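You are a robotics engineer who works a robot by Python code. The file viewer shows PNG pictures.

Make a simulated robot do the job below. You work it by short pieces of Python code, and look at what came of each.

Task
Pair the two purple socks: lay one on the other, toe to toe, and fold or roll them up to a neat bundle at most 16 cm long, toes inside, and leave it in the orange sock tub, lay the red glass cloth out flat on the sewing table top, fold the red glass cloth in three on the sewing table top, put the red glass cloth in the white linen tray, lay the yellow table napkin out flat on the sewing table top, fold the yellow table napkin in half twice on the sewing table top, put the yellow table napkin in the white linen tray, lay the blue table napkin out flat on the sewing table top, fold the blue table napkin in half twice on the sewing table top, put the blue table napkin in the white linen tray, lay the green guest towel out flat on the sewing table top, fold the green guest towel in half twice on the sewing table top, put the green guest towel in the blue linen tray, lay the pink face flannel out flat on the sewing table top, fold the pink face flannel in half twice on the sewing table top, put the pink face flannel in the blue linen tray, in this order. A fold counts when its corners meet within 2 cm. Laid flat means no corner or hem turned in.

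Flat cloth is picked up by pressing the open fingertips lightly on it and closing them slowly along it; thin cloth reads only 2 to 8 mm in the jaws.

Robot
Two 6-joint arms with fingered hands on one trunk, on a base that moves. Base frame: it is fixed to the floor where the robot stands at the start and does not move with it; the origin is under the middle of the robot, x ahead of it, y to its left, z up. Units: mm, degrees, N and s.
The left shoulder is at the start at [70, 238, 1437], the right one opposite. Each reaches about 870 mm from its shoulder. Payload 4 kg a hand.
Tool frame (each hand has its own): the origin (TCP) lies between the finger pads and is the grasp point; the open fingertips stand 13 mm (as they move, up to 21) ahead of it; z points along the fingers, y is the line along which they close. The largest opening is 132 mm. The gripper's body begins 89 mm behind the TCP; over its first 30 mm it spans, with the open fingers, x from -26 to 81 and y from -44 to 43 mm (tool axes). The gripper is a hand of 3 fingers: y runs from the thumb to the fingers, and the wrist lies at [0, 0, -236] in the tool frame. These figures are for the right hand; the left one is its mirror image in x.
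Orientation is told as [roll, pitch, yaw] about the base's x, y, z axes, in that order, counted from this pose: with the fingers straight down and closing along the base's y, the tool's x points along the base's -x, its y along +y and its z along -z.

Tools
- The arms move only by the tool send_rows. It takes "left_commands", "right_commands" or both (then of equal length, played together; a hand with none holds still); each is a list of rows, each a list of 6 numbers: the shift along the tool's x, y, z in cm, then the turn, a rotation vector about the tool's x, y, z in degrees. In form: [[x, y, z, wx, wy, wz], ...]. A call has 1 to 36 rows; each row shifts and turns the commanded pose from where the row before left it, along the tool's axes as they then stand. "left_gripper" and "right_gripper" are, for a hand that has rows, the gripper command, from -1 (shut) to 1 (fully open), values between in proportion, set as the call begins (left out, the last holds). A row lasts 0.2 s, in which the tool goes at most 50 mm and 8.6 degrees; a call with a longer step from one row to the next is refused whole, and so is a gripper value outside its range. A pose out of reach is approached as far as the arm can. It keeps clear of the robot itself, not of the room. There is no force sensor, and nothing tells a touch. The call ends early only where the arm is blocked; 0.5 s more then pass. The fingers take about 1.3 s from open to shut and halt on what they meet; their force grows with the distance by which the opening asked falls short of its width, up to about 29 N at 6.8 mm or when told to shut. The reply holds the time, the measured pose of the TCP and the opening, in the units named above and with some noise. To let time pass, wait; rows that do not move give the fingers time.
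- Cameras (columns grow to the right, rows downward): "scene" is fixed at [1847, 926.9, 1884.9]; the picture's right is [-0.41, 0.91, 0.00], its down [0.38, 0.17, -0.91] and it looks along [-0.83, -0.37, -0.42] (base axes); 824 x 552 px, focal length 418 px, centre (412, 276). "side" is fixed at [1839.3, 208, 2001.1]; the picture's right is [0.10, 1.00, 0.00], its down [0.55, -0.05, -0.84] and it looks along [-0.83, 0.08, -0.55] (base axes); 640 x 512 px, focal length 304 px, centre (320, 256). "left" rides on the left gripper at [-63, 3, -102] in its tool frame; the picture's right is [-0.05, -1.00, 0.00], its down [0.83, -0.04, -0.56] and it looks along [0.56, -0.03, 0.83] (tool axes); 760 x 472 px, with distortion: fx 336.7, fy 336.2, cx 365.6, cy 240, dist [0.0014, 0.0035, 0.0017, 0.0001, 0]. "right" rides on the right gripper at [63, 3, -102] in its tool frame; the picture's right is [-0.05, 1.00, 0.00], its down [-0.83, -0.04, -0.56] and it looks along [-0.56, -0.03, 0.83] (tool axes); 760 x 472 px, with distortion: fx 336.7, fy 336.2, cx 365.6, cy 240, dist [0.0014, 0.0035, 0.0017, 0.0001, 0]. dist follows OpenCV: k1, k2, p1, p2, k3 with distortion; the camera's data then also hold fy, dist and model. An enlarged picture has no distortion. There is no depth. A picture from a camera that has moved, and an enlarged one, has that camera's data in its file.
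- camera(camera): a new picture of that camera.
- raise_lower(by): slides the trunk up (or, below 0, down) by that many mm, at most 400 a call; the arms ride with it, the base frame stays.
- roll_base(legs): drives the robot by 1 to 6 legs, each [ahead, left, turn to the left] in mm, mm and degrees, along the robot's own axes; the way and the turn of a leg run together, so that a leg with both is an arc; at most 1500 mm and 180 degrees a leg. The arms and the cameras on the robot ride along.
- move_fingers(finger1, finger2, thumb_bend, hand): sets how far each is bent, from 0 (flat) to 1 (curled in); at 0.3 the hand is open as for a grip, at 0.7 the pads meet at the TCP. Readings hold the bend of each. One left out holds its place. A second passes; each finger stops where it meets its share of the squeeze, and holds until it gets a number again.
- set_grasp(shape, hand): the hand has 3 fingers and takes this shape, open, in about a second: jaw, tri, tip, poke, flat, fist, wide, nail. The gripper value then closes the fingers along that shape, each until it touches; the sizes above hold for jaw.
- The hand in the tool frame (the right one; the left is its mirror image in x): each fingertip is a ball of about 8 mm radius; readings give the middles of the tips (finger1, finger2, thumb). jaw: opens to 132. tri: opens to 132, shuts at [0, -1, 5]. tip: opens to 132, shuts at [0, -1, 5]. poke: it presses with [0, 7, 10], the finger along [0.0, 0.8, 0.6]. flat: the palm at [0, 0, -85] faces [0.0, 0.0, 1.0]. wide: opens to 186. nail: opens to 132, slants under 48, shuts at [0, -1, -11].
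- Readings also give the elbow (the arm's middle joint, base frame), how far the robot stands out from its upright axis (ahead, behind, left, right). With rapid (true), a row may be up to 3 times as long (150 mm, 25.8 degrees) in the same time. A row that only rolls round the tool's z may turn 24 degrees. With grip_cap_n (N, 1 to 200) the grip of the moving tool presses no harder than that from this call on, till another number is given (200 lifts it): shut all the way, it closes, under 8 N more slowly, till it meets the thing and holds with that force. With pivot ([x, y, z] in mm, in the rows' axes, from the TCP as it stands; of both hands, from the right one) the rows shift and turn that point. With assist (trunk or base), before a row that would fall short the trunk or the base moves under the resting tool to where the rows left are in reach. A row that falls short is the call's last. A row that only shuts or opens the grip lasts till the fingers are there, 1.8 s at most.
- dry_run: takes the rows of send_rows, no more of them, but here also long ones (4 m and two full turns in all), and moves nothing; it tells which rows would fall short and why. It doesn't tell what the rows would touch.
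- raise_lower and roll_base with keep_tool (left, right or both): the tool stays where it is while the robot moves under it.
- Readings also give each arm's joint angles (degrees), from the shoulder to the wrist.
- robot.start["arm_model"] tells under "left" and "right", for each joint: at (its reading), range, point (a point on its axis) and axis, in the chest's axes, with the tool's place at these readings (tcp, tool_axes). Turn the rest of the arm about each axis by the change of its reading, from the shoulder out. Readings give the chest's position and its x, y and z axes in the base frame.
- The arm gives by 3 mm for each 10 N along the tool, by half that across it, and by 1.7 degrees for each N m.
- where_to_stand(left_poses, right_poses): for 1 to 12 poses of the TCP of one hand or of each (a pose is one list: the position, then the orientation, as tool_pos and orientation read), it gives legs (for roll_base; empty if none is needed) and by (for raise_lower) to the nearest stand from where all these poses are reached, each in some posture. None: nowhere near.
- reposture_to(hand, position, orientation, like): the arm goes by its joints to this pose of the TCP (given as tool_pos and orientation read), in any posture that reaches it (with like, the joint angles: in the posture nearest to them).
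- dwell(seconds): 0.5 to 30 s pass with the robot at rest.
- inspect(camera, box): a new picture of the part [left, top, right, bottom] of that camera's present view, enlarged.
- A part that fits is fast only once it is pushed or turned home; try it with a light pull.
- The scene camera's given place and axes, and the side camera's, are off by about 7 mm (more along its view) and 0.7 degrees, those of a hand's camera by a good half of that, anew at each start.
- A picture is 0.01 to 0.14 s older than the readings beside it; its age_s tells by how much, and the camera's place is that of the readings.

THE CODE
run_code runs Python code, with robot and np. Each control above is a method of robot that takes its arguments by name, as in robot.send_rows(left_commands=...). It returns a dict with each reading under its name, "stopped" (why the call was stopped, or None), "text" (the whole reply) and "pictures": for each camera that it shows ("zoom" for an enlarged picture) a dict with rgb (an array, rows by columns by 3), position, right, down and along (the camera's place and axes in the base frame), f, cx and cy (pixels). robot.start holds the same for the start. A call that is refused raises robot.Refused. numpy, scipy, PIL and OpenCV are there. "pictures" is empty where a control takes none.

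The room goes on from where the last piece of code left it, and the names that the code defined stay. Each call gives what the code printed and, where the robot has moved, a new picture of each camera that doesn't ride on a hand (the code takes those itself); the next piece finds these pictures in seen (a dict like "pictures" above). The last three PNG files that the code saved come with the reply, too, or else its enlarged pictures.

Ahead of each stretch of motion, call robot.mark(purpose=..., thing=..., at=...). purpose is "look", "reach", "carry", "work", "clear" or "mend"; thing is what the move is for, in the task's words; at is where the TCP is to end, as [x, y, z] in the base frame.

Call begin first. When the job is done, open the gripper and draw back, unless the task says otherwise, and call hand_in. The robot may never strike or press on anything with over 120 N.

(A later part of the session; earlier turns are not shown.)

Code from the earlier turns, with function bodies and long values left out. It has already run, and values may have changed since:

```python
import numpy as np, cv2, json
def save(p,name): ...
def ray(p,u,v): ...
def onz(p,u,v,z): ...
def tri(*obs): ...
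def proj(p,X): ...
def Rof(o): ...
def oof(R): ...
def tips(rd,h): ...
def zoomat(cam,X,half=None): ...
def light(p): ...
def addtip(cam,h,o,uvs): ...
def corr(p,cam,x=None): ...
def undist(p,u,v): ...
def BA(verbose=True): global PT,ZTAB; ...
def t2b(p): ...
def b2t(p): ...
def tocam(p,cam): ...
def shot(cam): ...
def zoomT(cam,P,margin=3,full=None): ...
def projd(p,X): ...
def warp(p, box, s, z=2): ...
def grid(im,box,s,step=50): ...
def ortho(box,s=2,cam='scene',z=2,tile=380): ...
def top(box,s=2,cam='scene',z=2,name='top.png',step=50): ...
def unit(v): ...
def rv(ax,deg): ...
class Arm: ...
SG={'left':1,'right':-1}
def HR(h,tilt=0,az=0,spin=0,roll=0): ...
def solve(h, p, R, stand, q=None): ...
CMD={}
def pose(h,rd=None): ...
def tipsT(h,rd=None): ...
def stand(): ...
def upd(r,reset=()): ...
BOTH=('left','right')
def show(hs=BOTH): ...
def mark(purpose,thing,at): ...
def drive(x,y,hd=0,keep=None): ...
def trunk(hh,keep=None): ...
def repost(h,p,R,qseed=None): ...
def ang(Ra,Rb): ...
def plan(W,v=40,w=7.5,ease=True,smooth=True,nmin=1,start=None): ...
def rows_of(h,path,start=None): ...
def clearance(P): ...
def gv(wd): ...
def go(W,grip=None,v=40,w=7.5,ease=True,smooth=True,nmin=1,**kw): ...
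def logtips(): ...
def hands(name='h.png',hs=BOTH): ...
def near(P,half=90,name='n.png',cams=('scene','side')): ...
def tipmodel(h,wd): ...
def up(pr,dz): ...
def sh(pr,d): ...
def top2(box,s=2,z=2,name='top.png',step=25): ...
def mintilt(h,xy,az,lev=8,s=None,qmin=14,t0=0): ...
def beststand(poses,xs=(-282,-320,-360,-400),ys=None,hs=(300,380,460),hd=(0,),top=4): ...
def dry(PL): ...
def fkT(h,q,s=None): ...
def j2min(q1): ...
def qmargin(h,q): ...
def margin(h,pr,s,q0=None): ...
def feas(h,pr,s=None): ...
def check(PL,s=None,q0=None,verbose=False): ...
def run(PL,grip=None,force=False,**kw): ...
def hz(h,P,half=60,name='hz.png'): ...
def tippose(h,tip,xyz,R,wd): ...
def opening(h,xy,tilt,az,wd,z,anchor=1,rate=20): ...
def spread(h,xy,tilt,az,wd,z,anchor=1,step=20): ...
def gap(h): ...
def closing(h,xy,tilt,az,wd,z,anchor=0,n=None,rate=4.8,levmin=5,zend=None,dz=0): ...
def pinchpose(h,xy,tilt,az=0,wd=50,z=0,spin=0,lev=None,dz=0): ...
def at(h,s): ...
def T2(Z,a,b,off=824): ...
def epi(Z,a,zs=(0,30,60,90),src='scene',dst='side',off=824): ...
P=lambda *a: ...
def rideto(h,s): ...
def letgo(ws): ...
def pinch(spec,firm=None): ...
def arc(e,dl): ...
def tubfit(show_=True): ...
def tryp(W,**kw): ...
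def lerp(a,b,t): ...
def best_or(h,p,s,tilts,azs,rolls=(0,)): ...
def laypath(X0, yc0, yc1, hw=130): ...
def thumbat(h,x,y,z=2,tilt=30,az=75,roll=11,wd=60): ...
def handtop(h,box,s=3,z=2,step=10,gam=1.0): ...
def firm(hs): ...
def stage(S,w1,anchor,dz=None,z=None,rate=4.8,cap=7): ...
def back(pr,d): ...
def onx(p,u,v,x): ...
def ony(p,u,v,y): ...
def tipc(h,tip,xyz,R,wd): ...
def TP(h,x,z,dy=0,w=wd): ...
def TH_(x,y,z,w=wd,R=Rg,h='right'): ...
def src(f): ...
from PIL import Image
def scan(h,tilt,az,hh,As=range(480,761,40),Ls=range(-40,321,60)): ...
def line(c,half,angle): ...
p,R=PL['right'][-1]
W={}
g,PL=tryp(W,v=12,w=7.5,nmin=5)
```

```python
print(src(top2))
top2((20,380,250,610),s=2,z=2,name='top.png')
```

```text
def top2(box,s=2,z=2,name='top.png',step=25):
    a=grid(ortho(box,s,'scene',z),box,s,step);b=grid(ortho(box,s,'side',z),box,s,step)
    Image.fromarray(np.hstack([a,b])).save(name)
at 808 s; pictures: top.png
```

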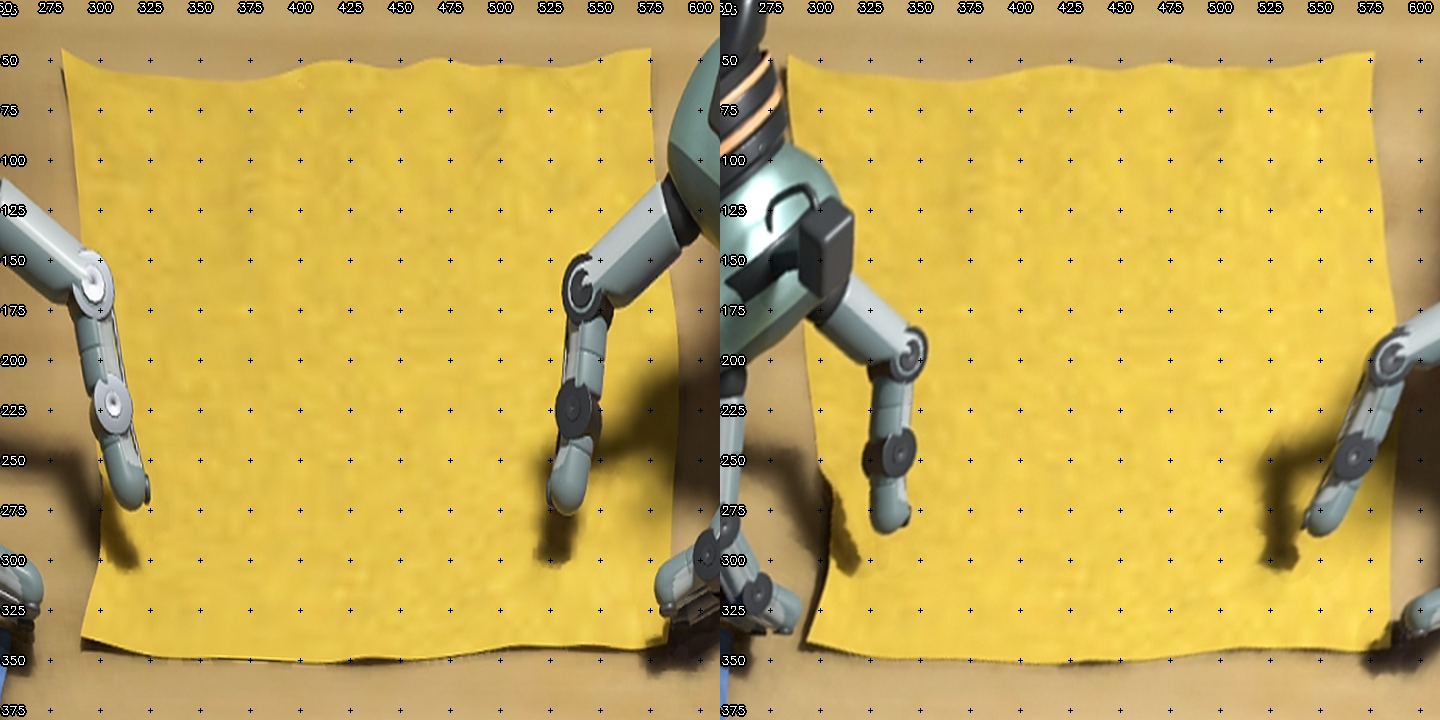

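```python
S={'left':dict(xy=(196,566),tilt=6,az=88,wd=60,z=0.8),'right':dict(xy=(200,315),tilt=6,az=90,wd=60,z=0.8)}
print([int(margin(h,at(h,S[h]),stand())) for h in S])
mark('reach','yellow table napkin',(198,440,10))
W={h:[(CMD[h][0]+np.array([-12,0,36]),HR(h,46,50,-6,0)),(np.array([245,S[h]['xy'][1],75]),HR(h,25,72,0,0)),up(at(h,S[h]),40)] for h in S}
g,PL=tryp(W,v=25,w=7.5)
if g:
    run(PL,grip={'left':60,'right':60});upd(robot.dwell(seconds=1.0),BOTH)
    show();top2((20,380,250,610),s=2,z=2,name='top.png')
    a=handtop('left',(100,300,480,620),s=3,z=2);b=handtop('right',(100,300,260,400),s=3,z=2)
    Image.fromarray(np.hstack([b,a])).save('h.png')
```

```text
[13, 15]
left tcp [195.6 568.7  55.4] err [0. 0. 0.] ang 0.0 w 59.2 tipz [44.8 42.  42.1] q [  47.  -10.   63.   -1. -108.    9.]
right tcp [199.  313.4  55.2] err [0. 0. 0.] ang 0.0 w 59.6 tipz [44.6 42.2 43. ] q [  49.  -10.   60.   -1. -106.    6.]
stand [-438.   444.2   -0.5  402.1] t 811.9
at 812 s; pictures: scene, side, top.png, h.png
```

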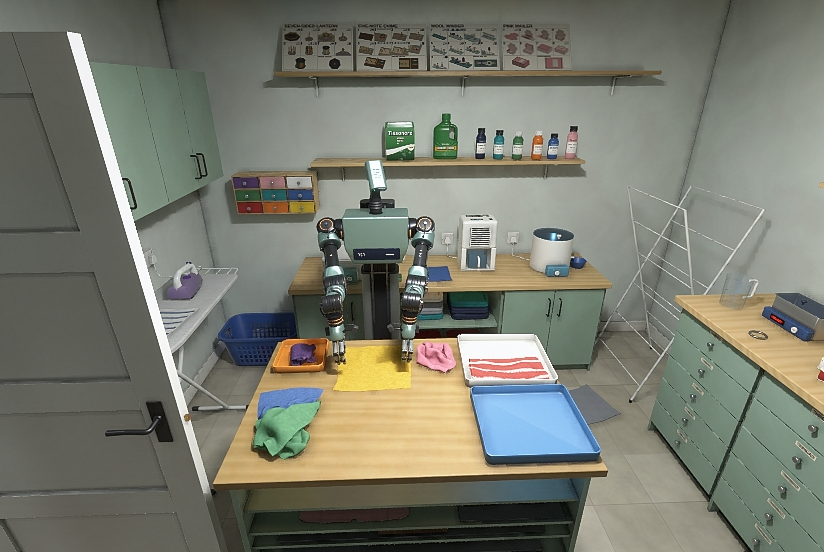

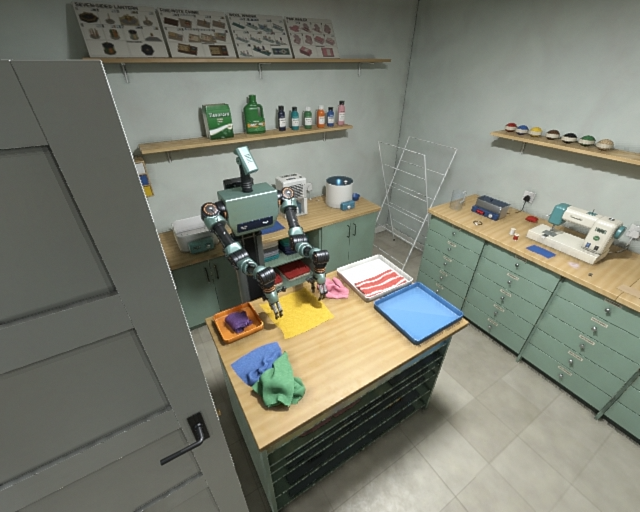

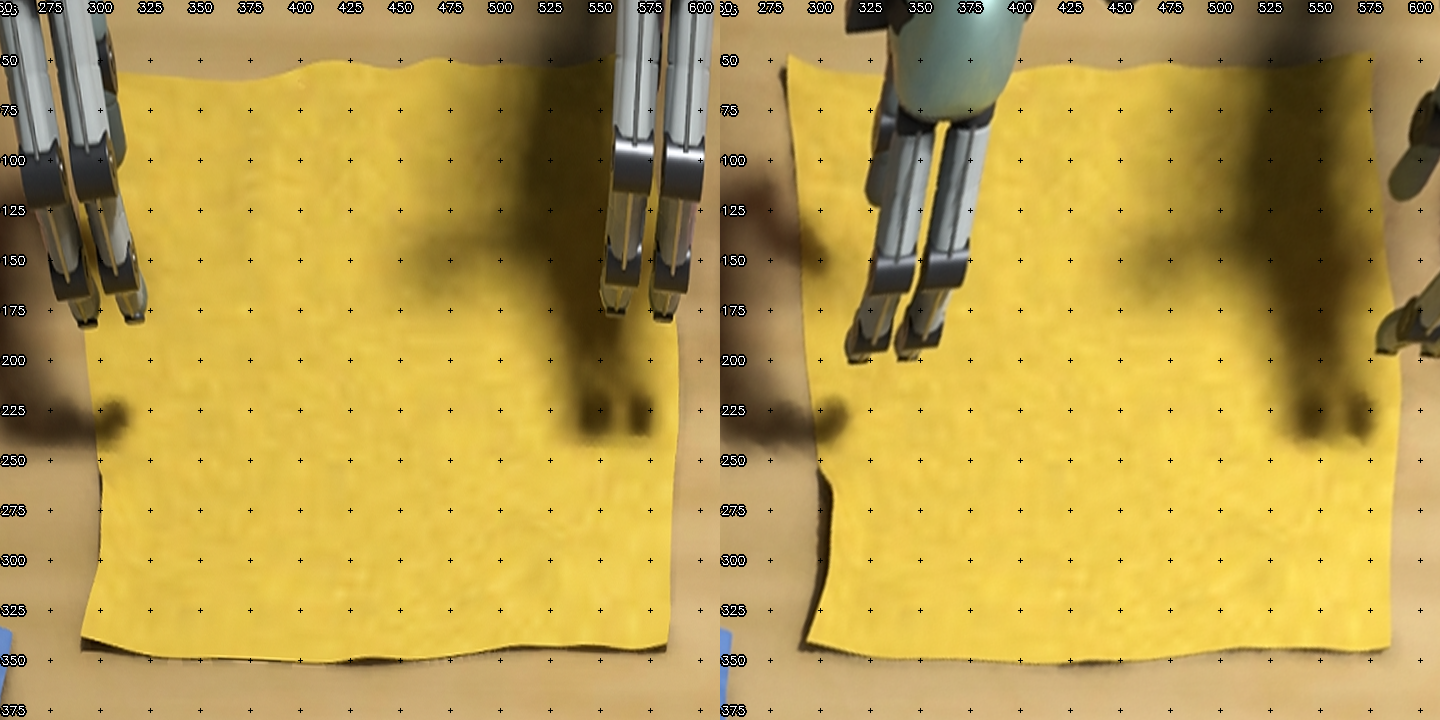

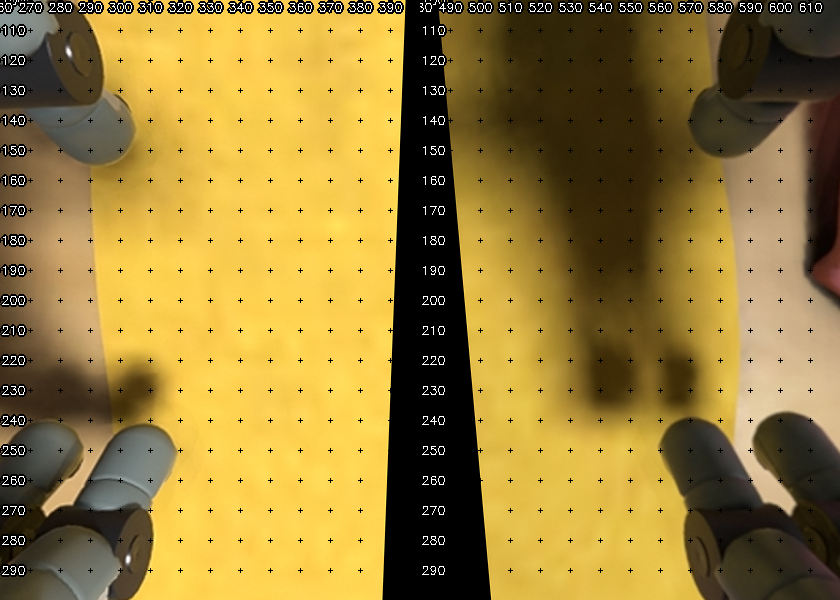

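```python
Z=near([(295,305,5)],55,'y0.png')
hands(name='h.png',hs=('right',))
```

```text
at 812 s; pictures: y0.png, h.png
```

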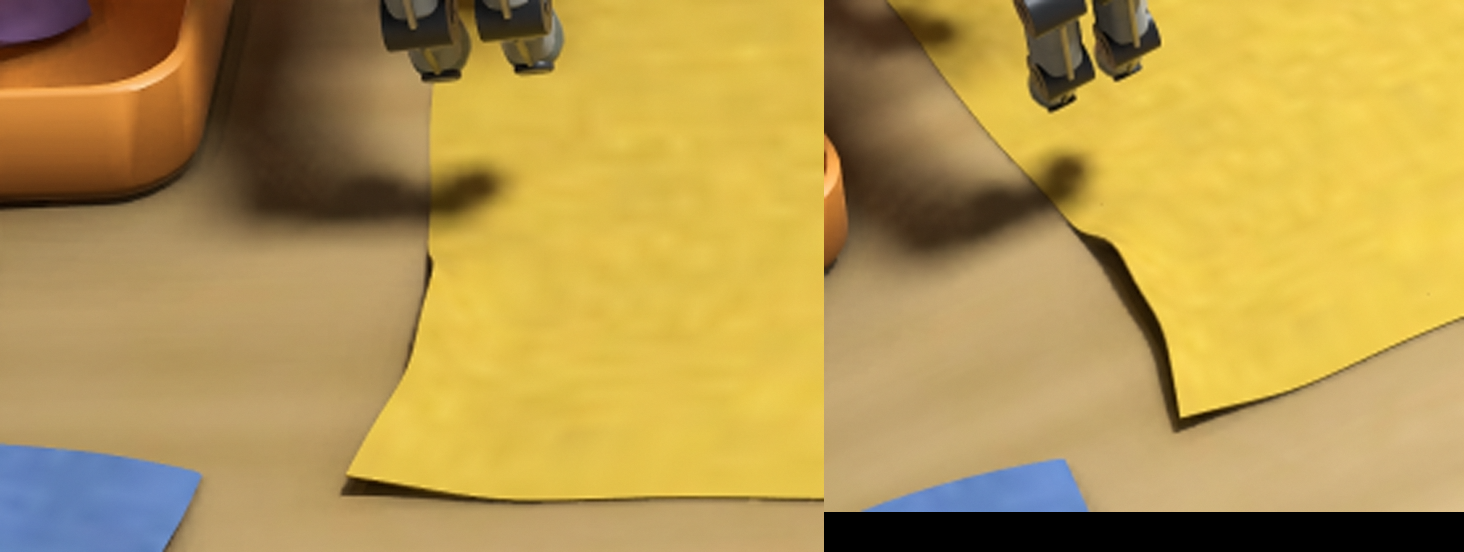

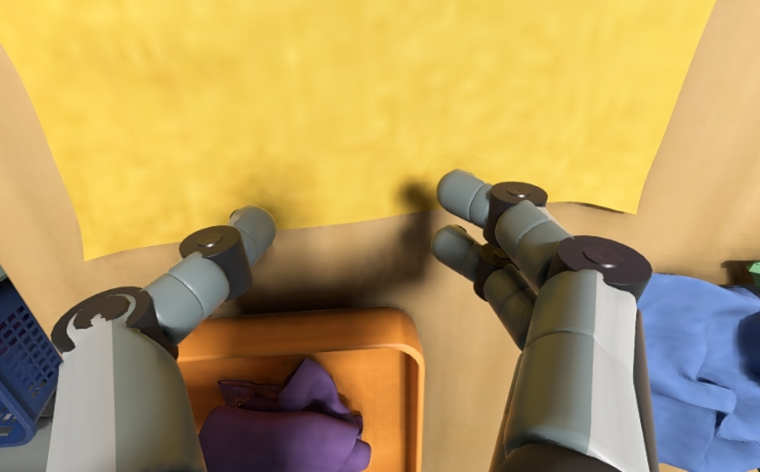

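```python
S['left']['xy']=(196,564);S['right']['xy']=(199.5,318)
mark('work','yellow table napkin',(198,440,10))
g,PL=tryp({h:[up(at(h,S[h]),10),at(h,S[h])] for h in S},v=[16,5])
run(PL);show()
stage(S,20,0)
show();Z=near([(198,440,15)],150,'y0.png');hands(name='h.png')
```

```text
left tcp [196.7 563.2  16.9] err [ 0.4 -1.3  2.9] ang 0.2 w 59.5 tipz [6.4 3.7 3.4] q [  45.  -10.   59.   -2. -102.    9.]
right tcp [200.2 318.4  16.1] err [0.4 0.9 2.1] ang 0.4 w 59.5 tipz [5.1 2.8 4.2] q [  48.  -10.   54.   -1. -100.    6.]
stand [-440.2  444.8   -0.5  402.7] t 813.6
left tcp [195.9 564.6  15.7] err [-0.3  0.1  1.7] ang 0.2 w 15.9 tipz [4.5 2.3 3.9] q [  44.  -10.   62.   -2. -101.    9.]
right tcp [200.  318.   16.5] err [0.3 0.5 2.5] ang 0.3 w 21.5 tipz [6.6 3.2 4.2] q [  46.  -11.   58.   -2. -100.    6.]
stand [-439.9  444.9   -0.4  402.6] t 817.3
at 817 s; pictures: scene, side, y0.png, h.png
```

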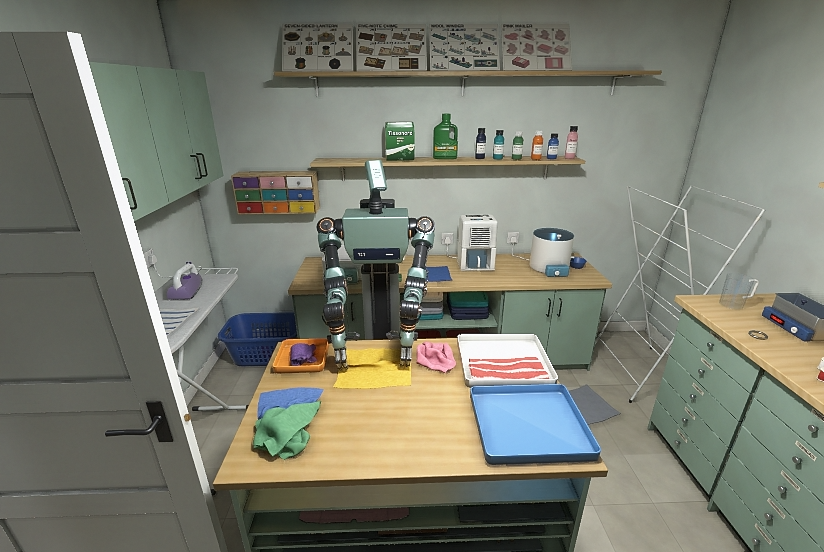

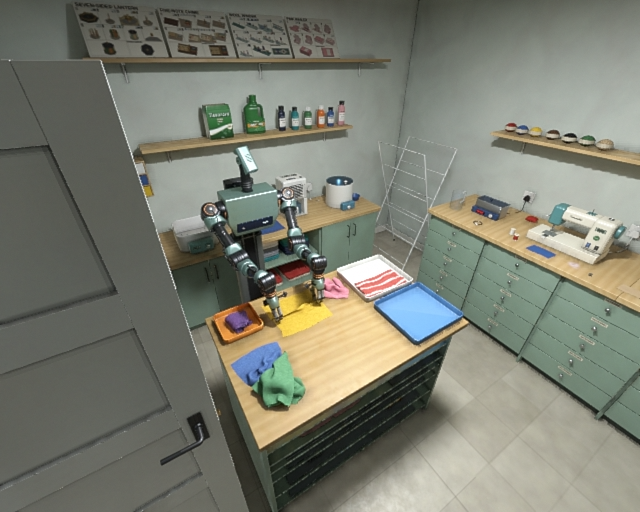

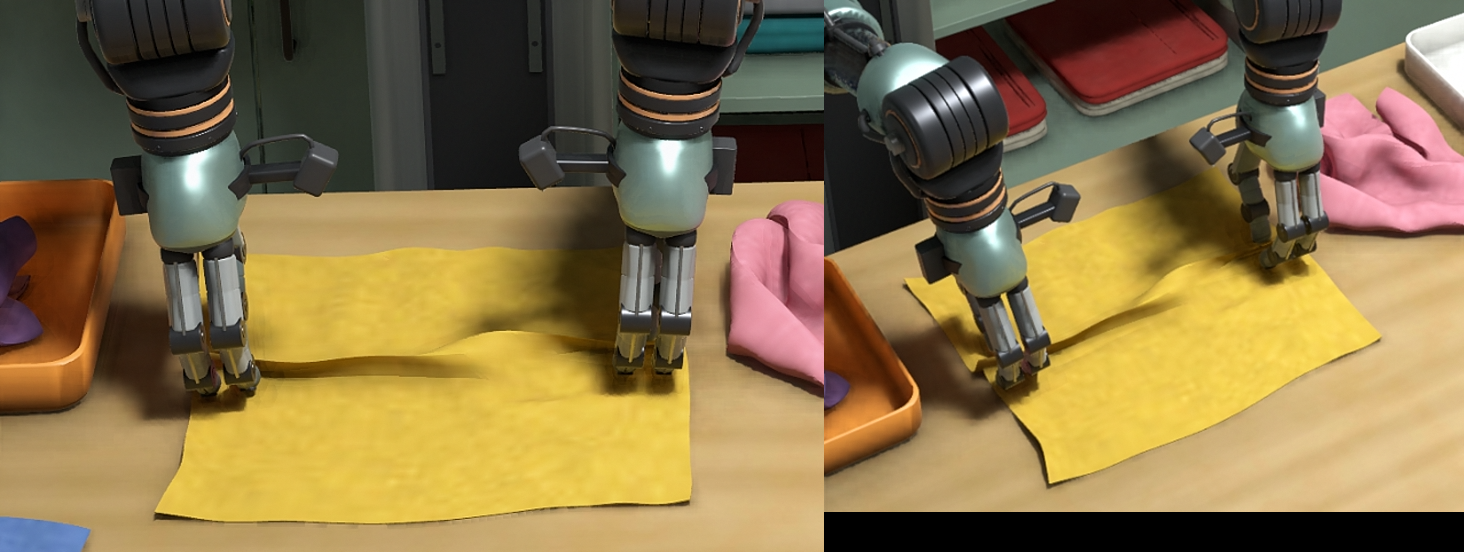

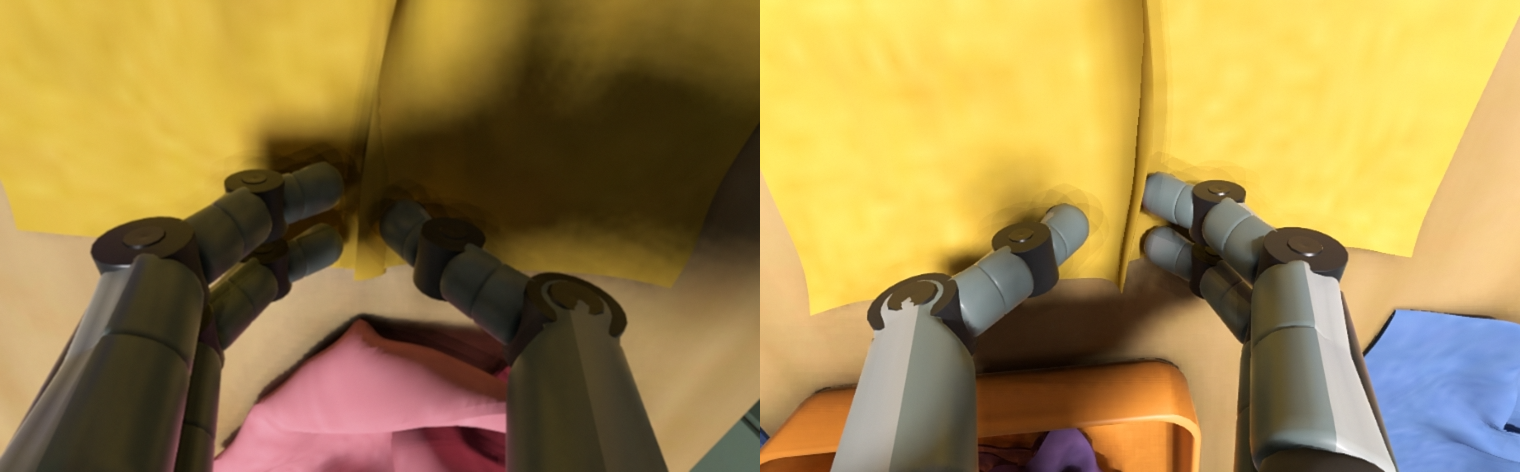

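```python
top2((20,380,250,610),s=2,z=2,name='top.png')
a=handtop('left',(40,360,500,620),s=2.5,z=2,gam=.6);b=handtop('right',(40,360,260,380),s=2.5,z=2)
Image.fromarray(np.hstack([b,a])).save('h.png')
ims=[]
for h in ('left','right'):
    r=robot.inspect(camera=h,box=[280,140,460,310]);im=r['pictures']['zoom']['rgb'].astype(float);ims.append((255*(im/255)**0.7).astype('uint8'))
Image.fromarray(np.hstack(ims)).save('z.png')
```

```text
at 817 s; pictures: top.png, h.png, z.png
```

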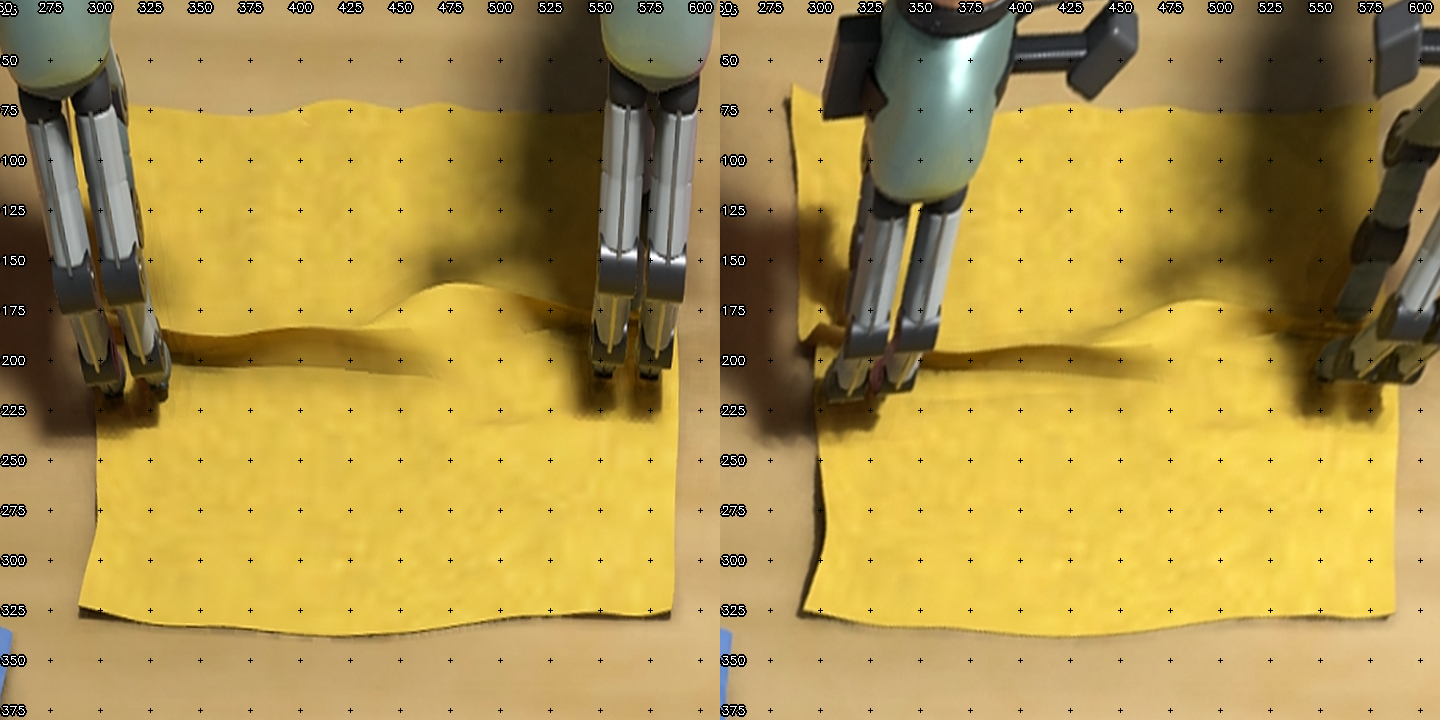

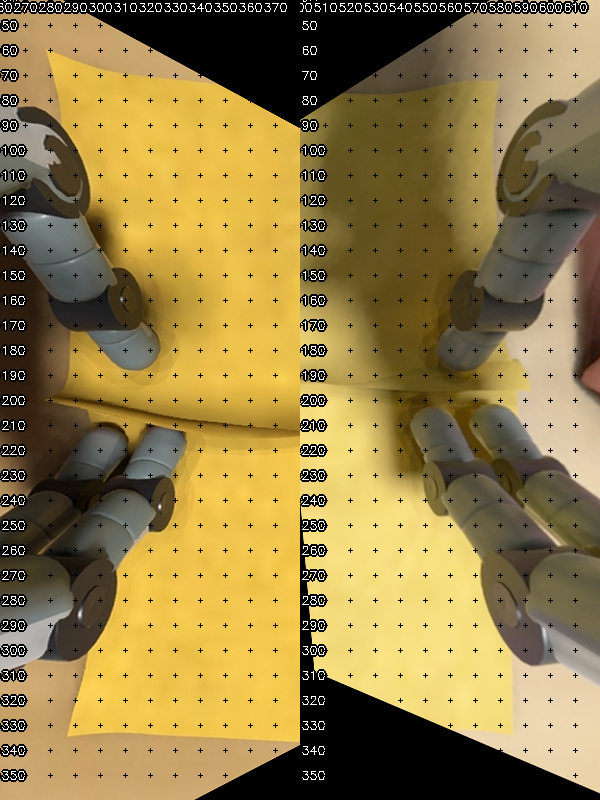

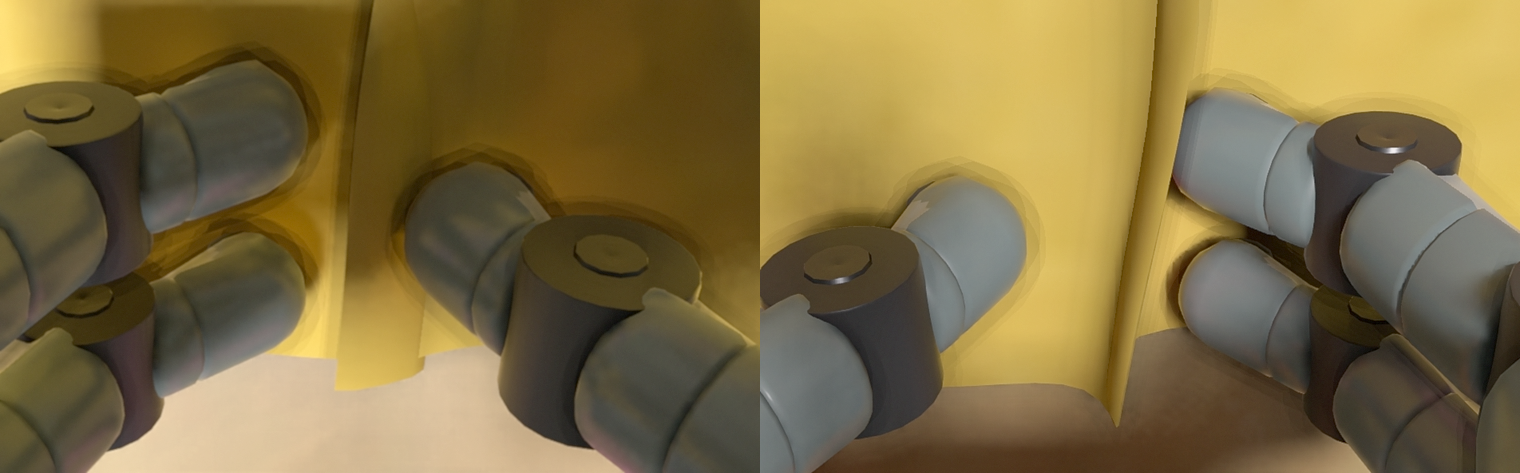

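```python
mark('mend','yellow table napkin',(201,564,10))
SL={'left':S['left']}
stage(SL,54,0,rate=13,cap=200)
s0=dict(S['left']);S['left']['xy']=(201,564)
run({'left':[up(at('left',s0),8),up(at('left',S['left']),9),up(at('left',S['left']),4),at('left',S['left'])]})
top2((20,380,250,610),s=2,z=2,name='top.png')
a=handtop('left',(40,360,500,620),s=2.5,z=2,gam=.6);b=handtop('right',(40,360,260,380),s=2.5,z=2)
Image.fromarray(np.hstack([b,a])).save('h.png');show(['left']);print(tipsT('left'))
```

```text
left tcp [199.7 564.3  17.4] err [-1.6 -0.2  3.4] ang 0.3 w 54.4 tipz [7.  4.4 5.1] q [  46.  -10.   57.   -1. -101.    9.]
stand [-440.1  444.7   -0.5  402.8] t 820.1
[[233.6 553.3  15. ]
 [234.  576.4  12.4]
 [163.1 562.3  13.1]]
at 820 s; pictures: scene, side, top.png, h.png
```

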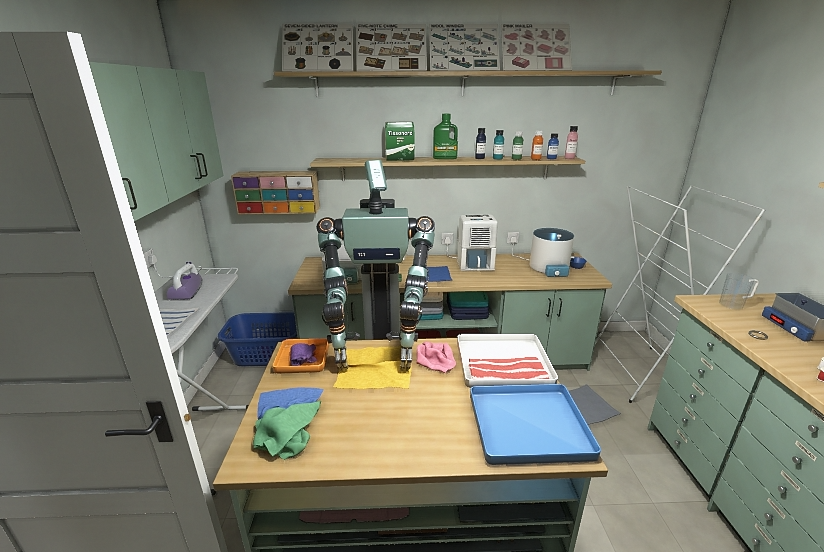

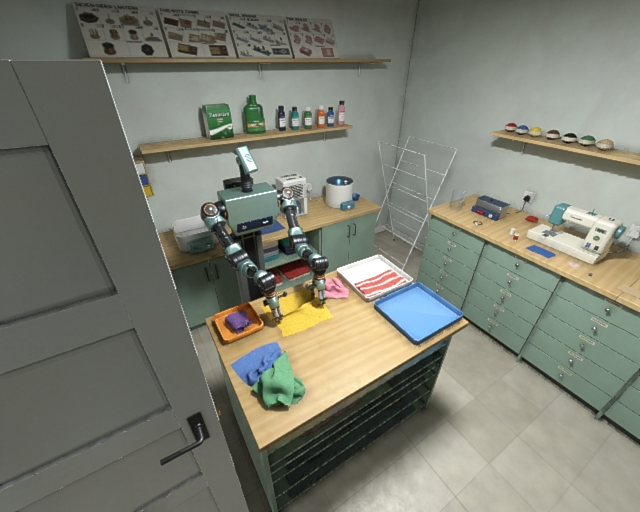

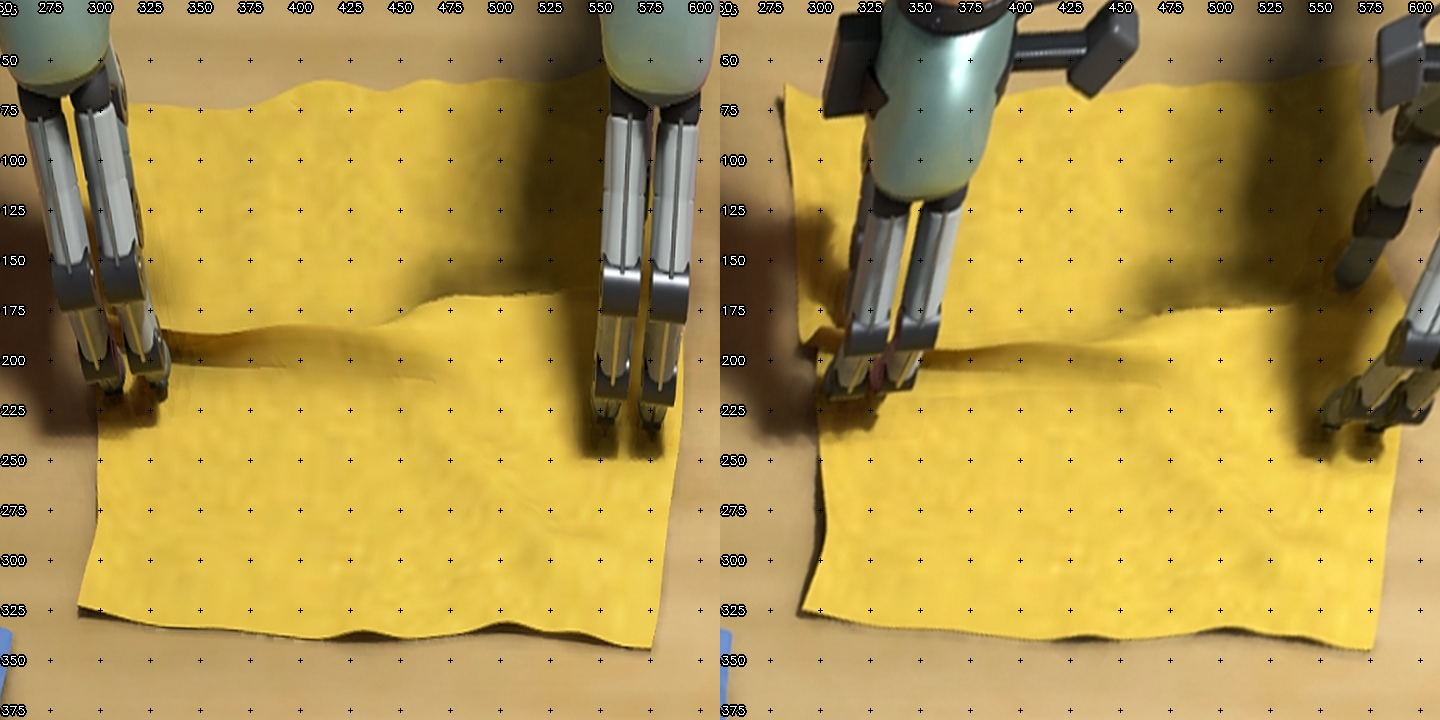

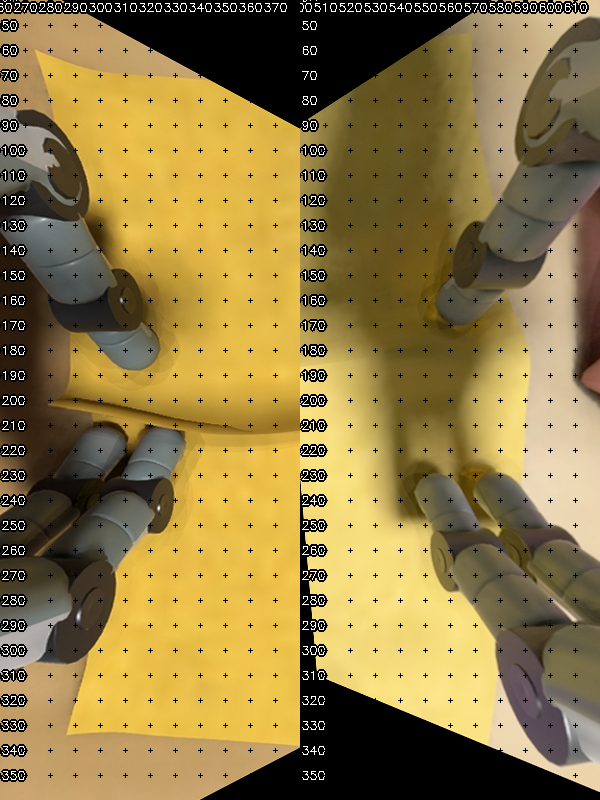

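```python
mark('work','yellow table napkin',(200,440,10))
SL={'left':S['left']}
stage(SL,18,0,dz=-0.8,z=1.2)
a=handtop('left',(40,360,500,620),s=2.5,z=2,gam=.6);b=handtop('right',(40,360,260,380),s=2.5,z=2)
Image.fromarray(np.hstack([b,a])).save('h.png');show(['left']);print(tipsT('left'))
def tipzoom(hs=('left','right'),box=[280,140,460,310],gam=.7,name='z.png'):
    ims=[]
    for h in hs:
        r=robot.inspect(camera=h,box=box);im=r['pictures']['zoom']['rgb'].astype(float);ims.append((255*(im/255)**gam).astype('uint8'))
    Image.fromarray(np.hstack(ims)).save(name)
tipzoom()
```

```text
left tcp [202.4 564.4  15.3] err [ 1.2 -0.1  1.2] ang 0.3 w 14.7 tipz [5.  2.4 3.9] q [  46.  -10.   58.   -2. -100.    9.]
stand [-440.   444.9   -0.5  402.7] t 822.4
[[215.2 552.2  13. ]
 [214.3 577.6  10.4]
 [189.1 563.4  11.9]]
at 823 s; pictures: scene, side, h.png, z.png
```

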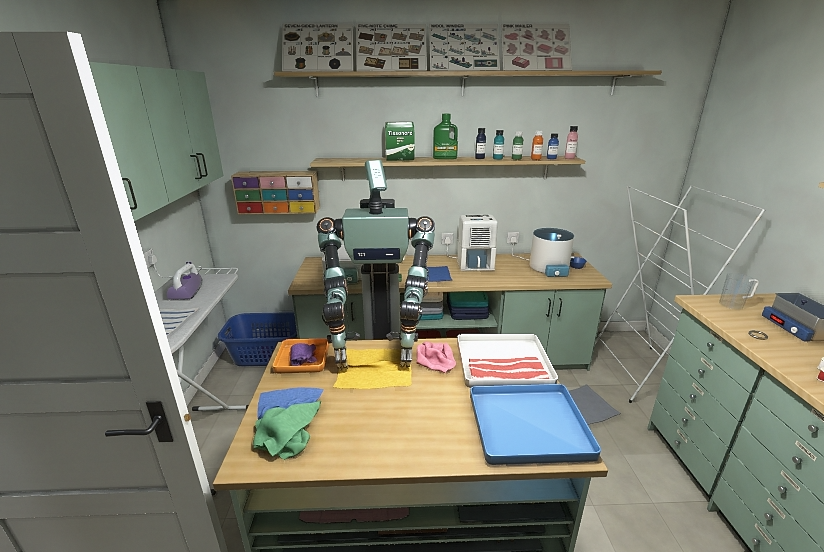

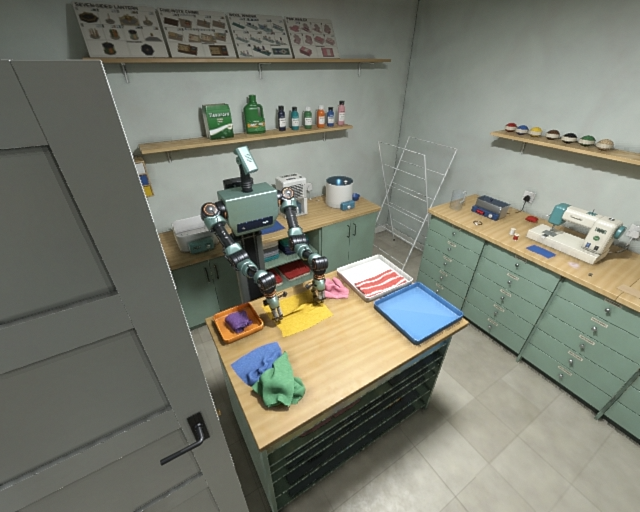

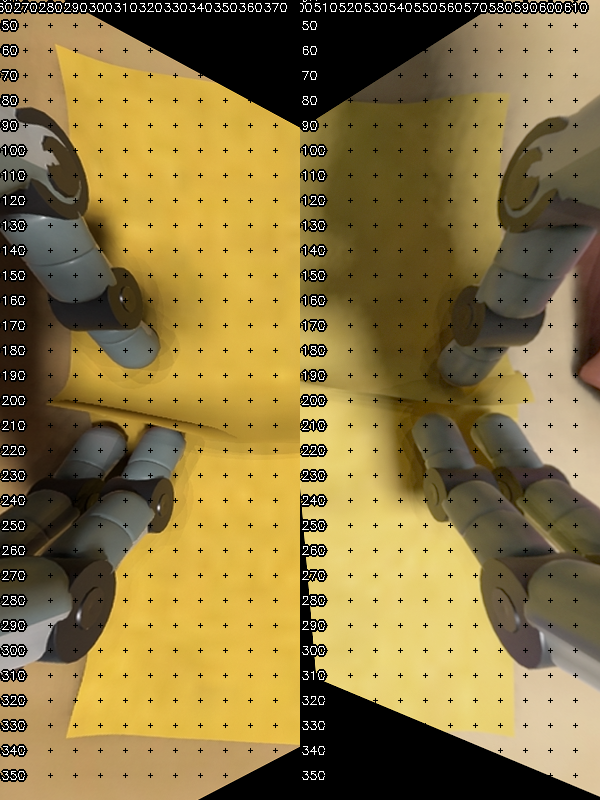

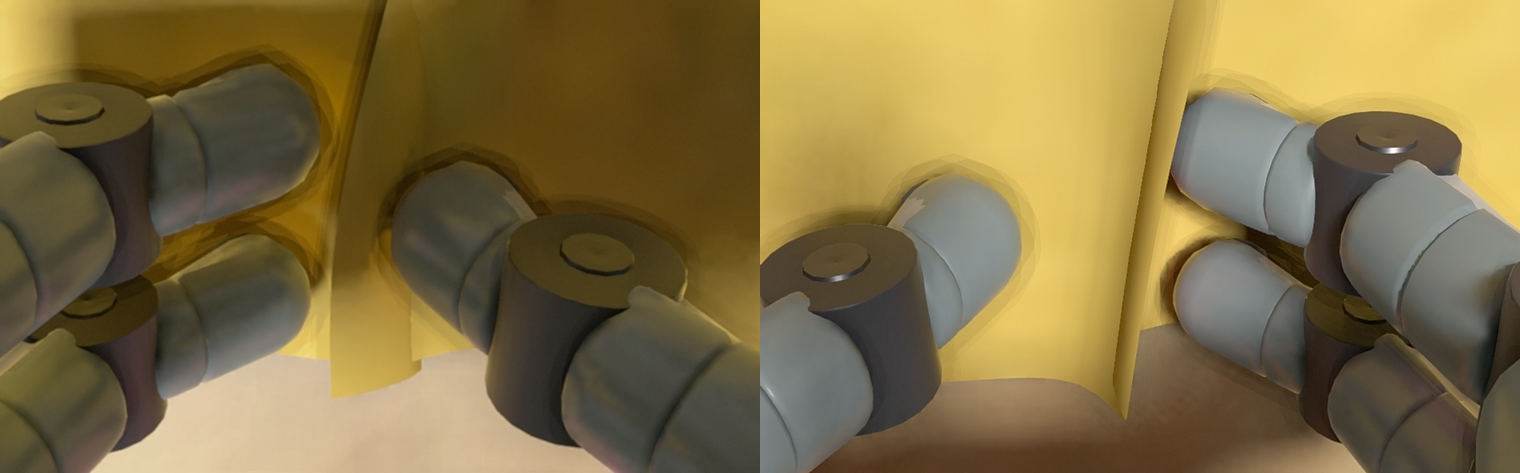

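```python
mark('mend','yellow table napkin',(203,440,10))
s0={h:dict(S[h]) for h in S}
S['left'].update(xy=(205.5,564),wd=27,dz=-0.5,z=1.0);S['right'].update(xy=(200,318),wd=39,dz=0,z=0.8)
run({h:[up(at(h,s0[h]),7),up(at(h,s0[h]),8)] for h in S})
run({h:[up(at(h,S[h]),8),up(at(h,S[h]),8),up(at(h,S[h]),4),at(h,S[h])] for h in S},grip={h:S[h]['wd'] for h in S},grip_cap_n=200)
show();print(tipsT('left'),tipsT('right'))
a=handtop('left',(40,360,500,620),s=2.5,z=2,gam=.6);b=handtop('right',(40,360,260,380),s=2.5,z=2)
Image.fromarray(np.hstack([b,a])).save('h.png');tipzoom()
```

```text
left tcp [206.2 564.4  15.5] err [ 0.4 -0.1  1.5] ang 0.4 w 28.5 tipz [4.8 1.9 2.4] q [  47.  -10.   56.   -1. -100.    9.]
right tcp [200.  317.7  16.1] err [-0.3  0.2  2.1] ang 0.2 w 38.4 tipz [5.7 3.7 2.9] q [  47.  -10.   55.   -2. -100.    6.]
stand [-441.4  444.3   -0.5  403.3] t 824.7
[[227.8 552.8  12.8]
 [228.5 576.4   9.9]
 [184.4 563.3  10.4]] [[229.2 330.9  13.7]
 [227.6 306.6  11.7]
 [171.7 318.2  10.9]]
at 825 s; pictures: scene, side, h.png, z.png
```

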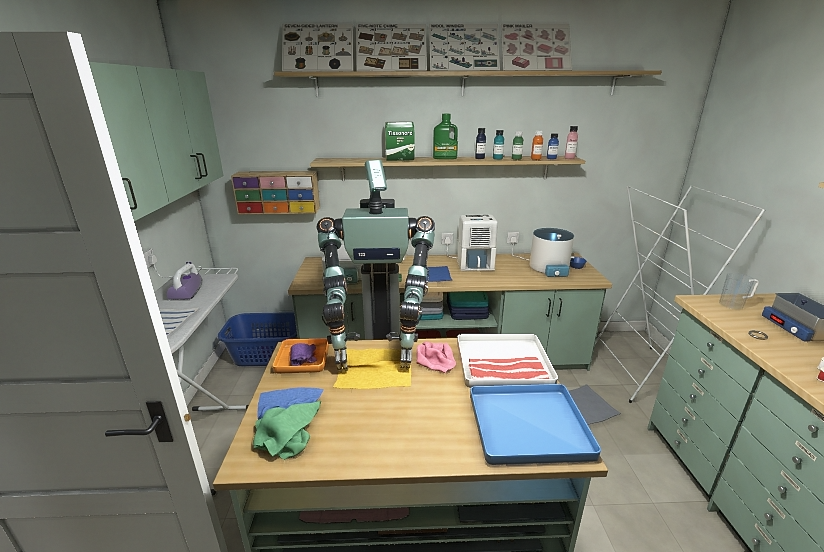

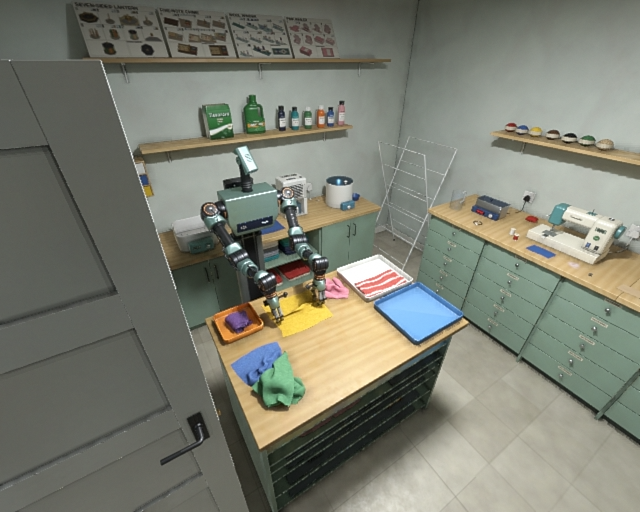

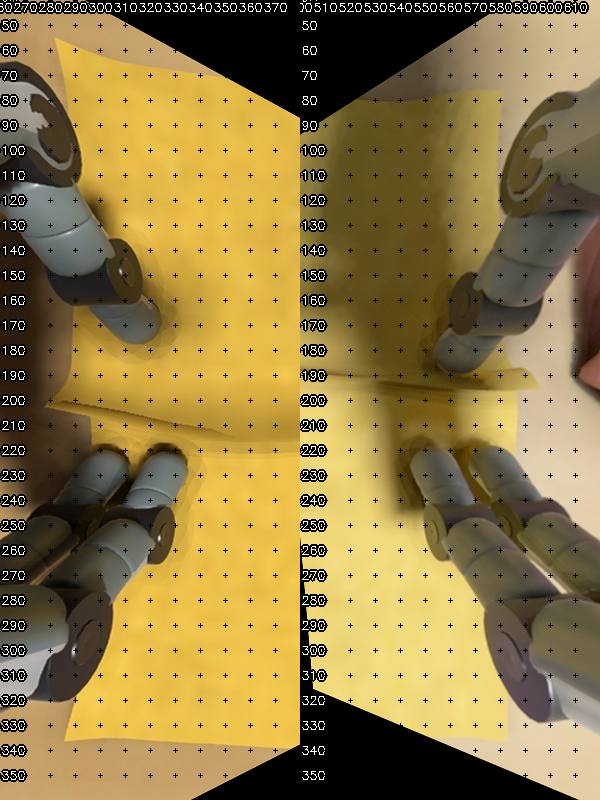

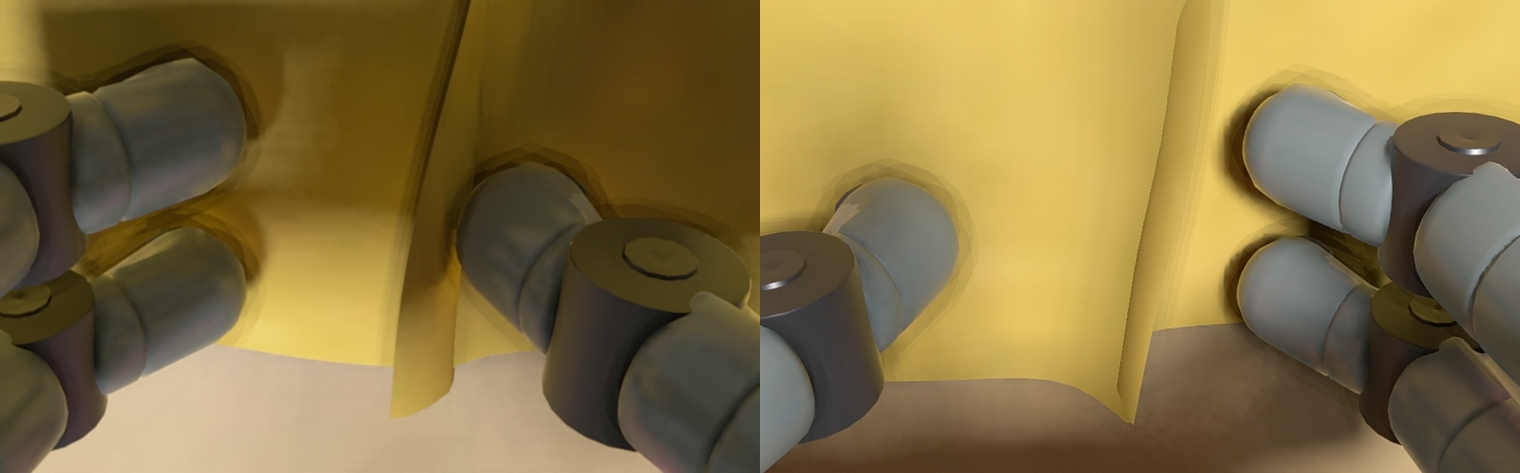

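```python
mark('work','yellow table napkin',(203,440,10))
stage(S,3,0,z=1.6)
firm(['left','right'])
show();print(tipsT('left'),tipsT('right'))
a=handtop('left',(40,360,500,620),s=2.5,z=2,gam=.6);b=handtop('right',(40,360,260,380),s=2.5,z=2)
Image.fromarray(np.hstack([b,a])).save('h.png');tipzoom()
```

```text
gaps {'left': array([16.4, 15.3]), 'right': array([12.4, 10.8])}
left tcp [205.1 563.2  14.4] err [-0.5 -1.3 -0.3] ang 0.6 w 5.1 tipz [4.6 1.8 3.4] q [ 44. -10.  61.  -3. -99.   8.]
right tcp [199.6 318.5  16.8] err [-0.4  1.   2. ] ang 0.5 w 5.0 tipz [7.2 4.2 6.1] q [ 44. -11.  61.  -2. -99.   6.]
stand [-440.1  443.4   -0.5  402.4] t 828.1
[[213.9 551.4  12.6]
 [212.3 575.    9.8]
 [197.2 562.3  11.4]] [[203.9 330.5  15.2]
 [202.5 306.6  12.2]
 [191.5 318.3  14.1]]
at 828 s; pictures: scene, side, h.png, z.png
```

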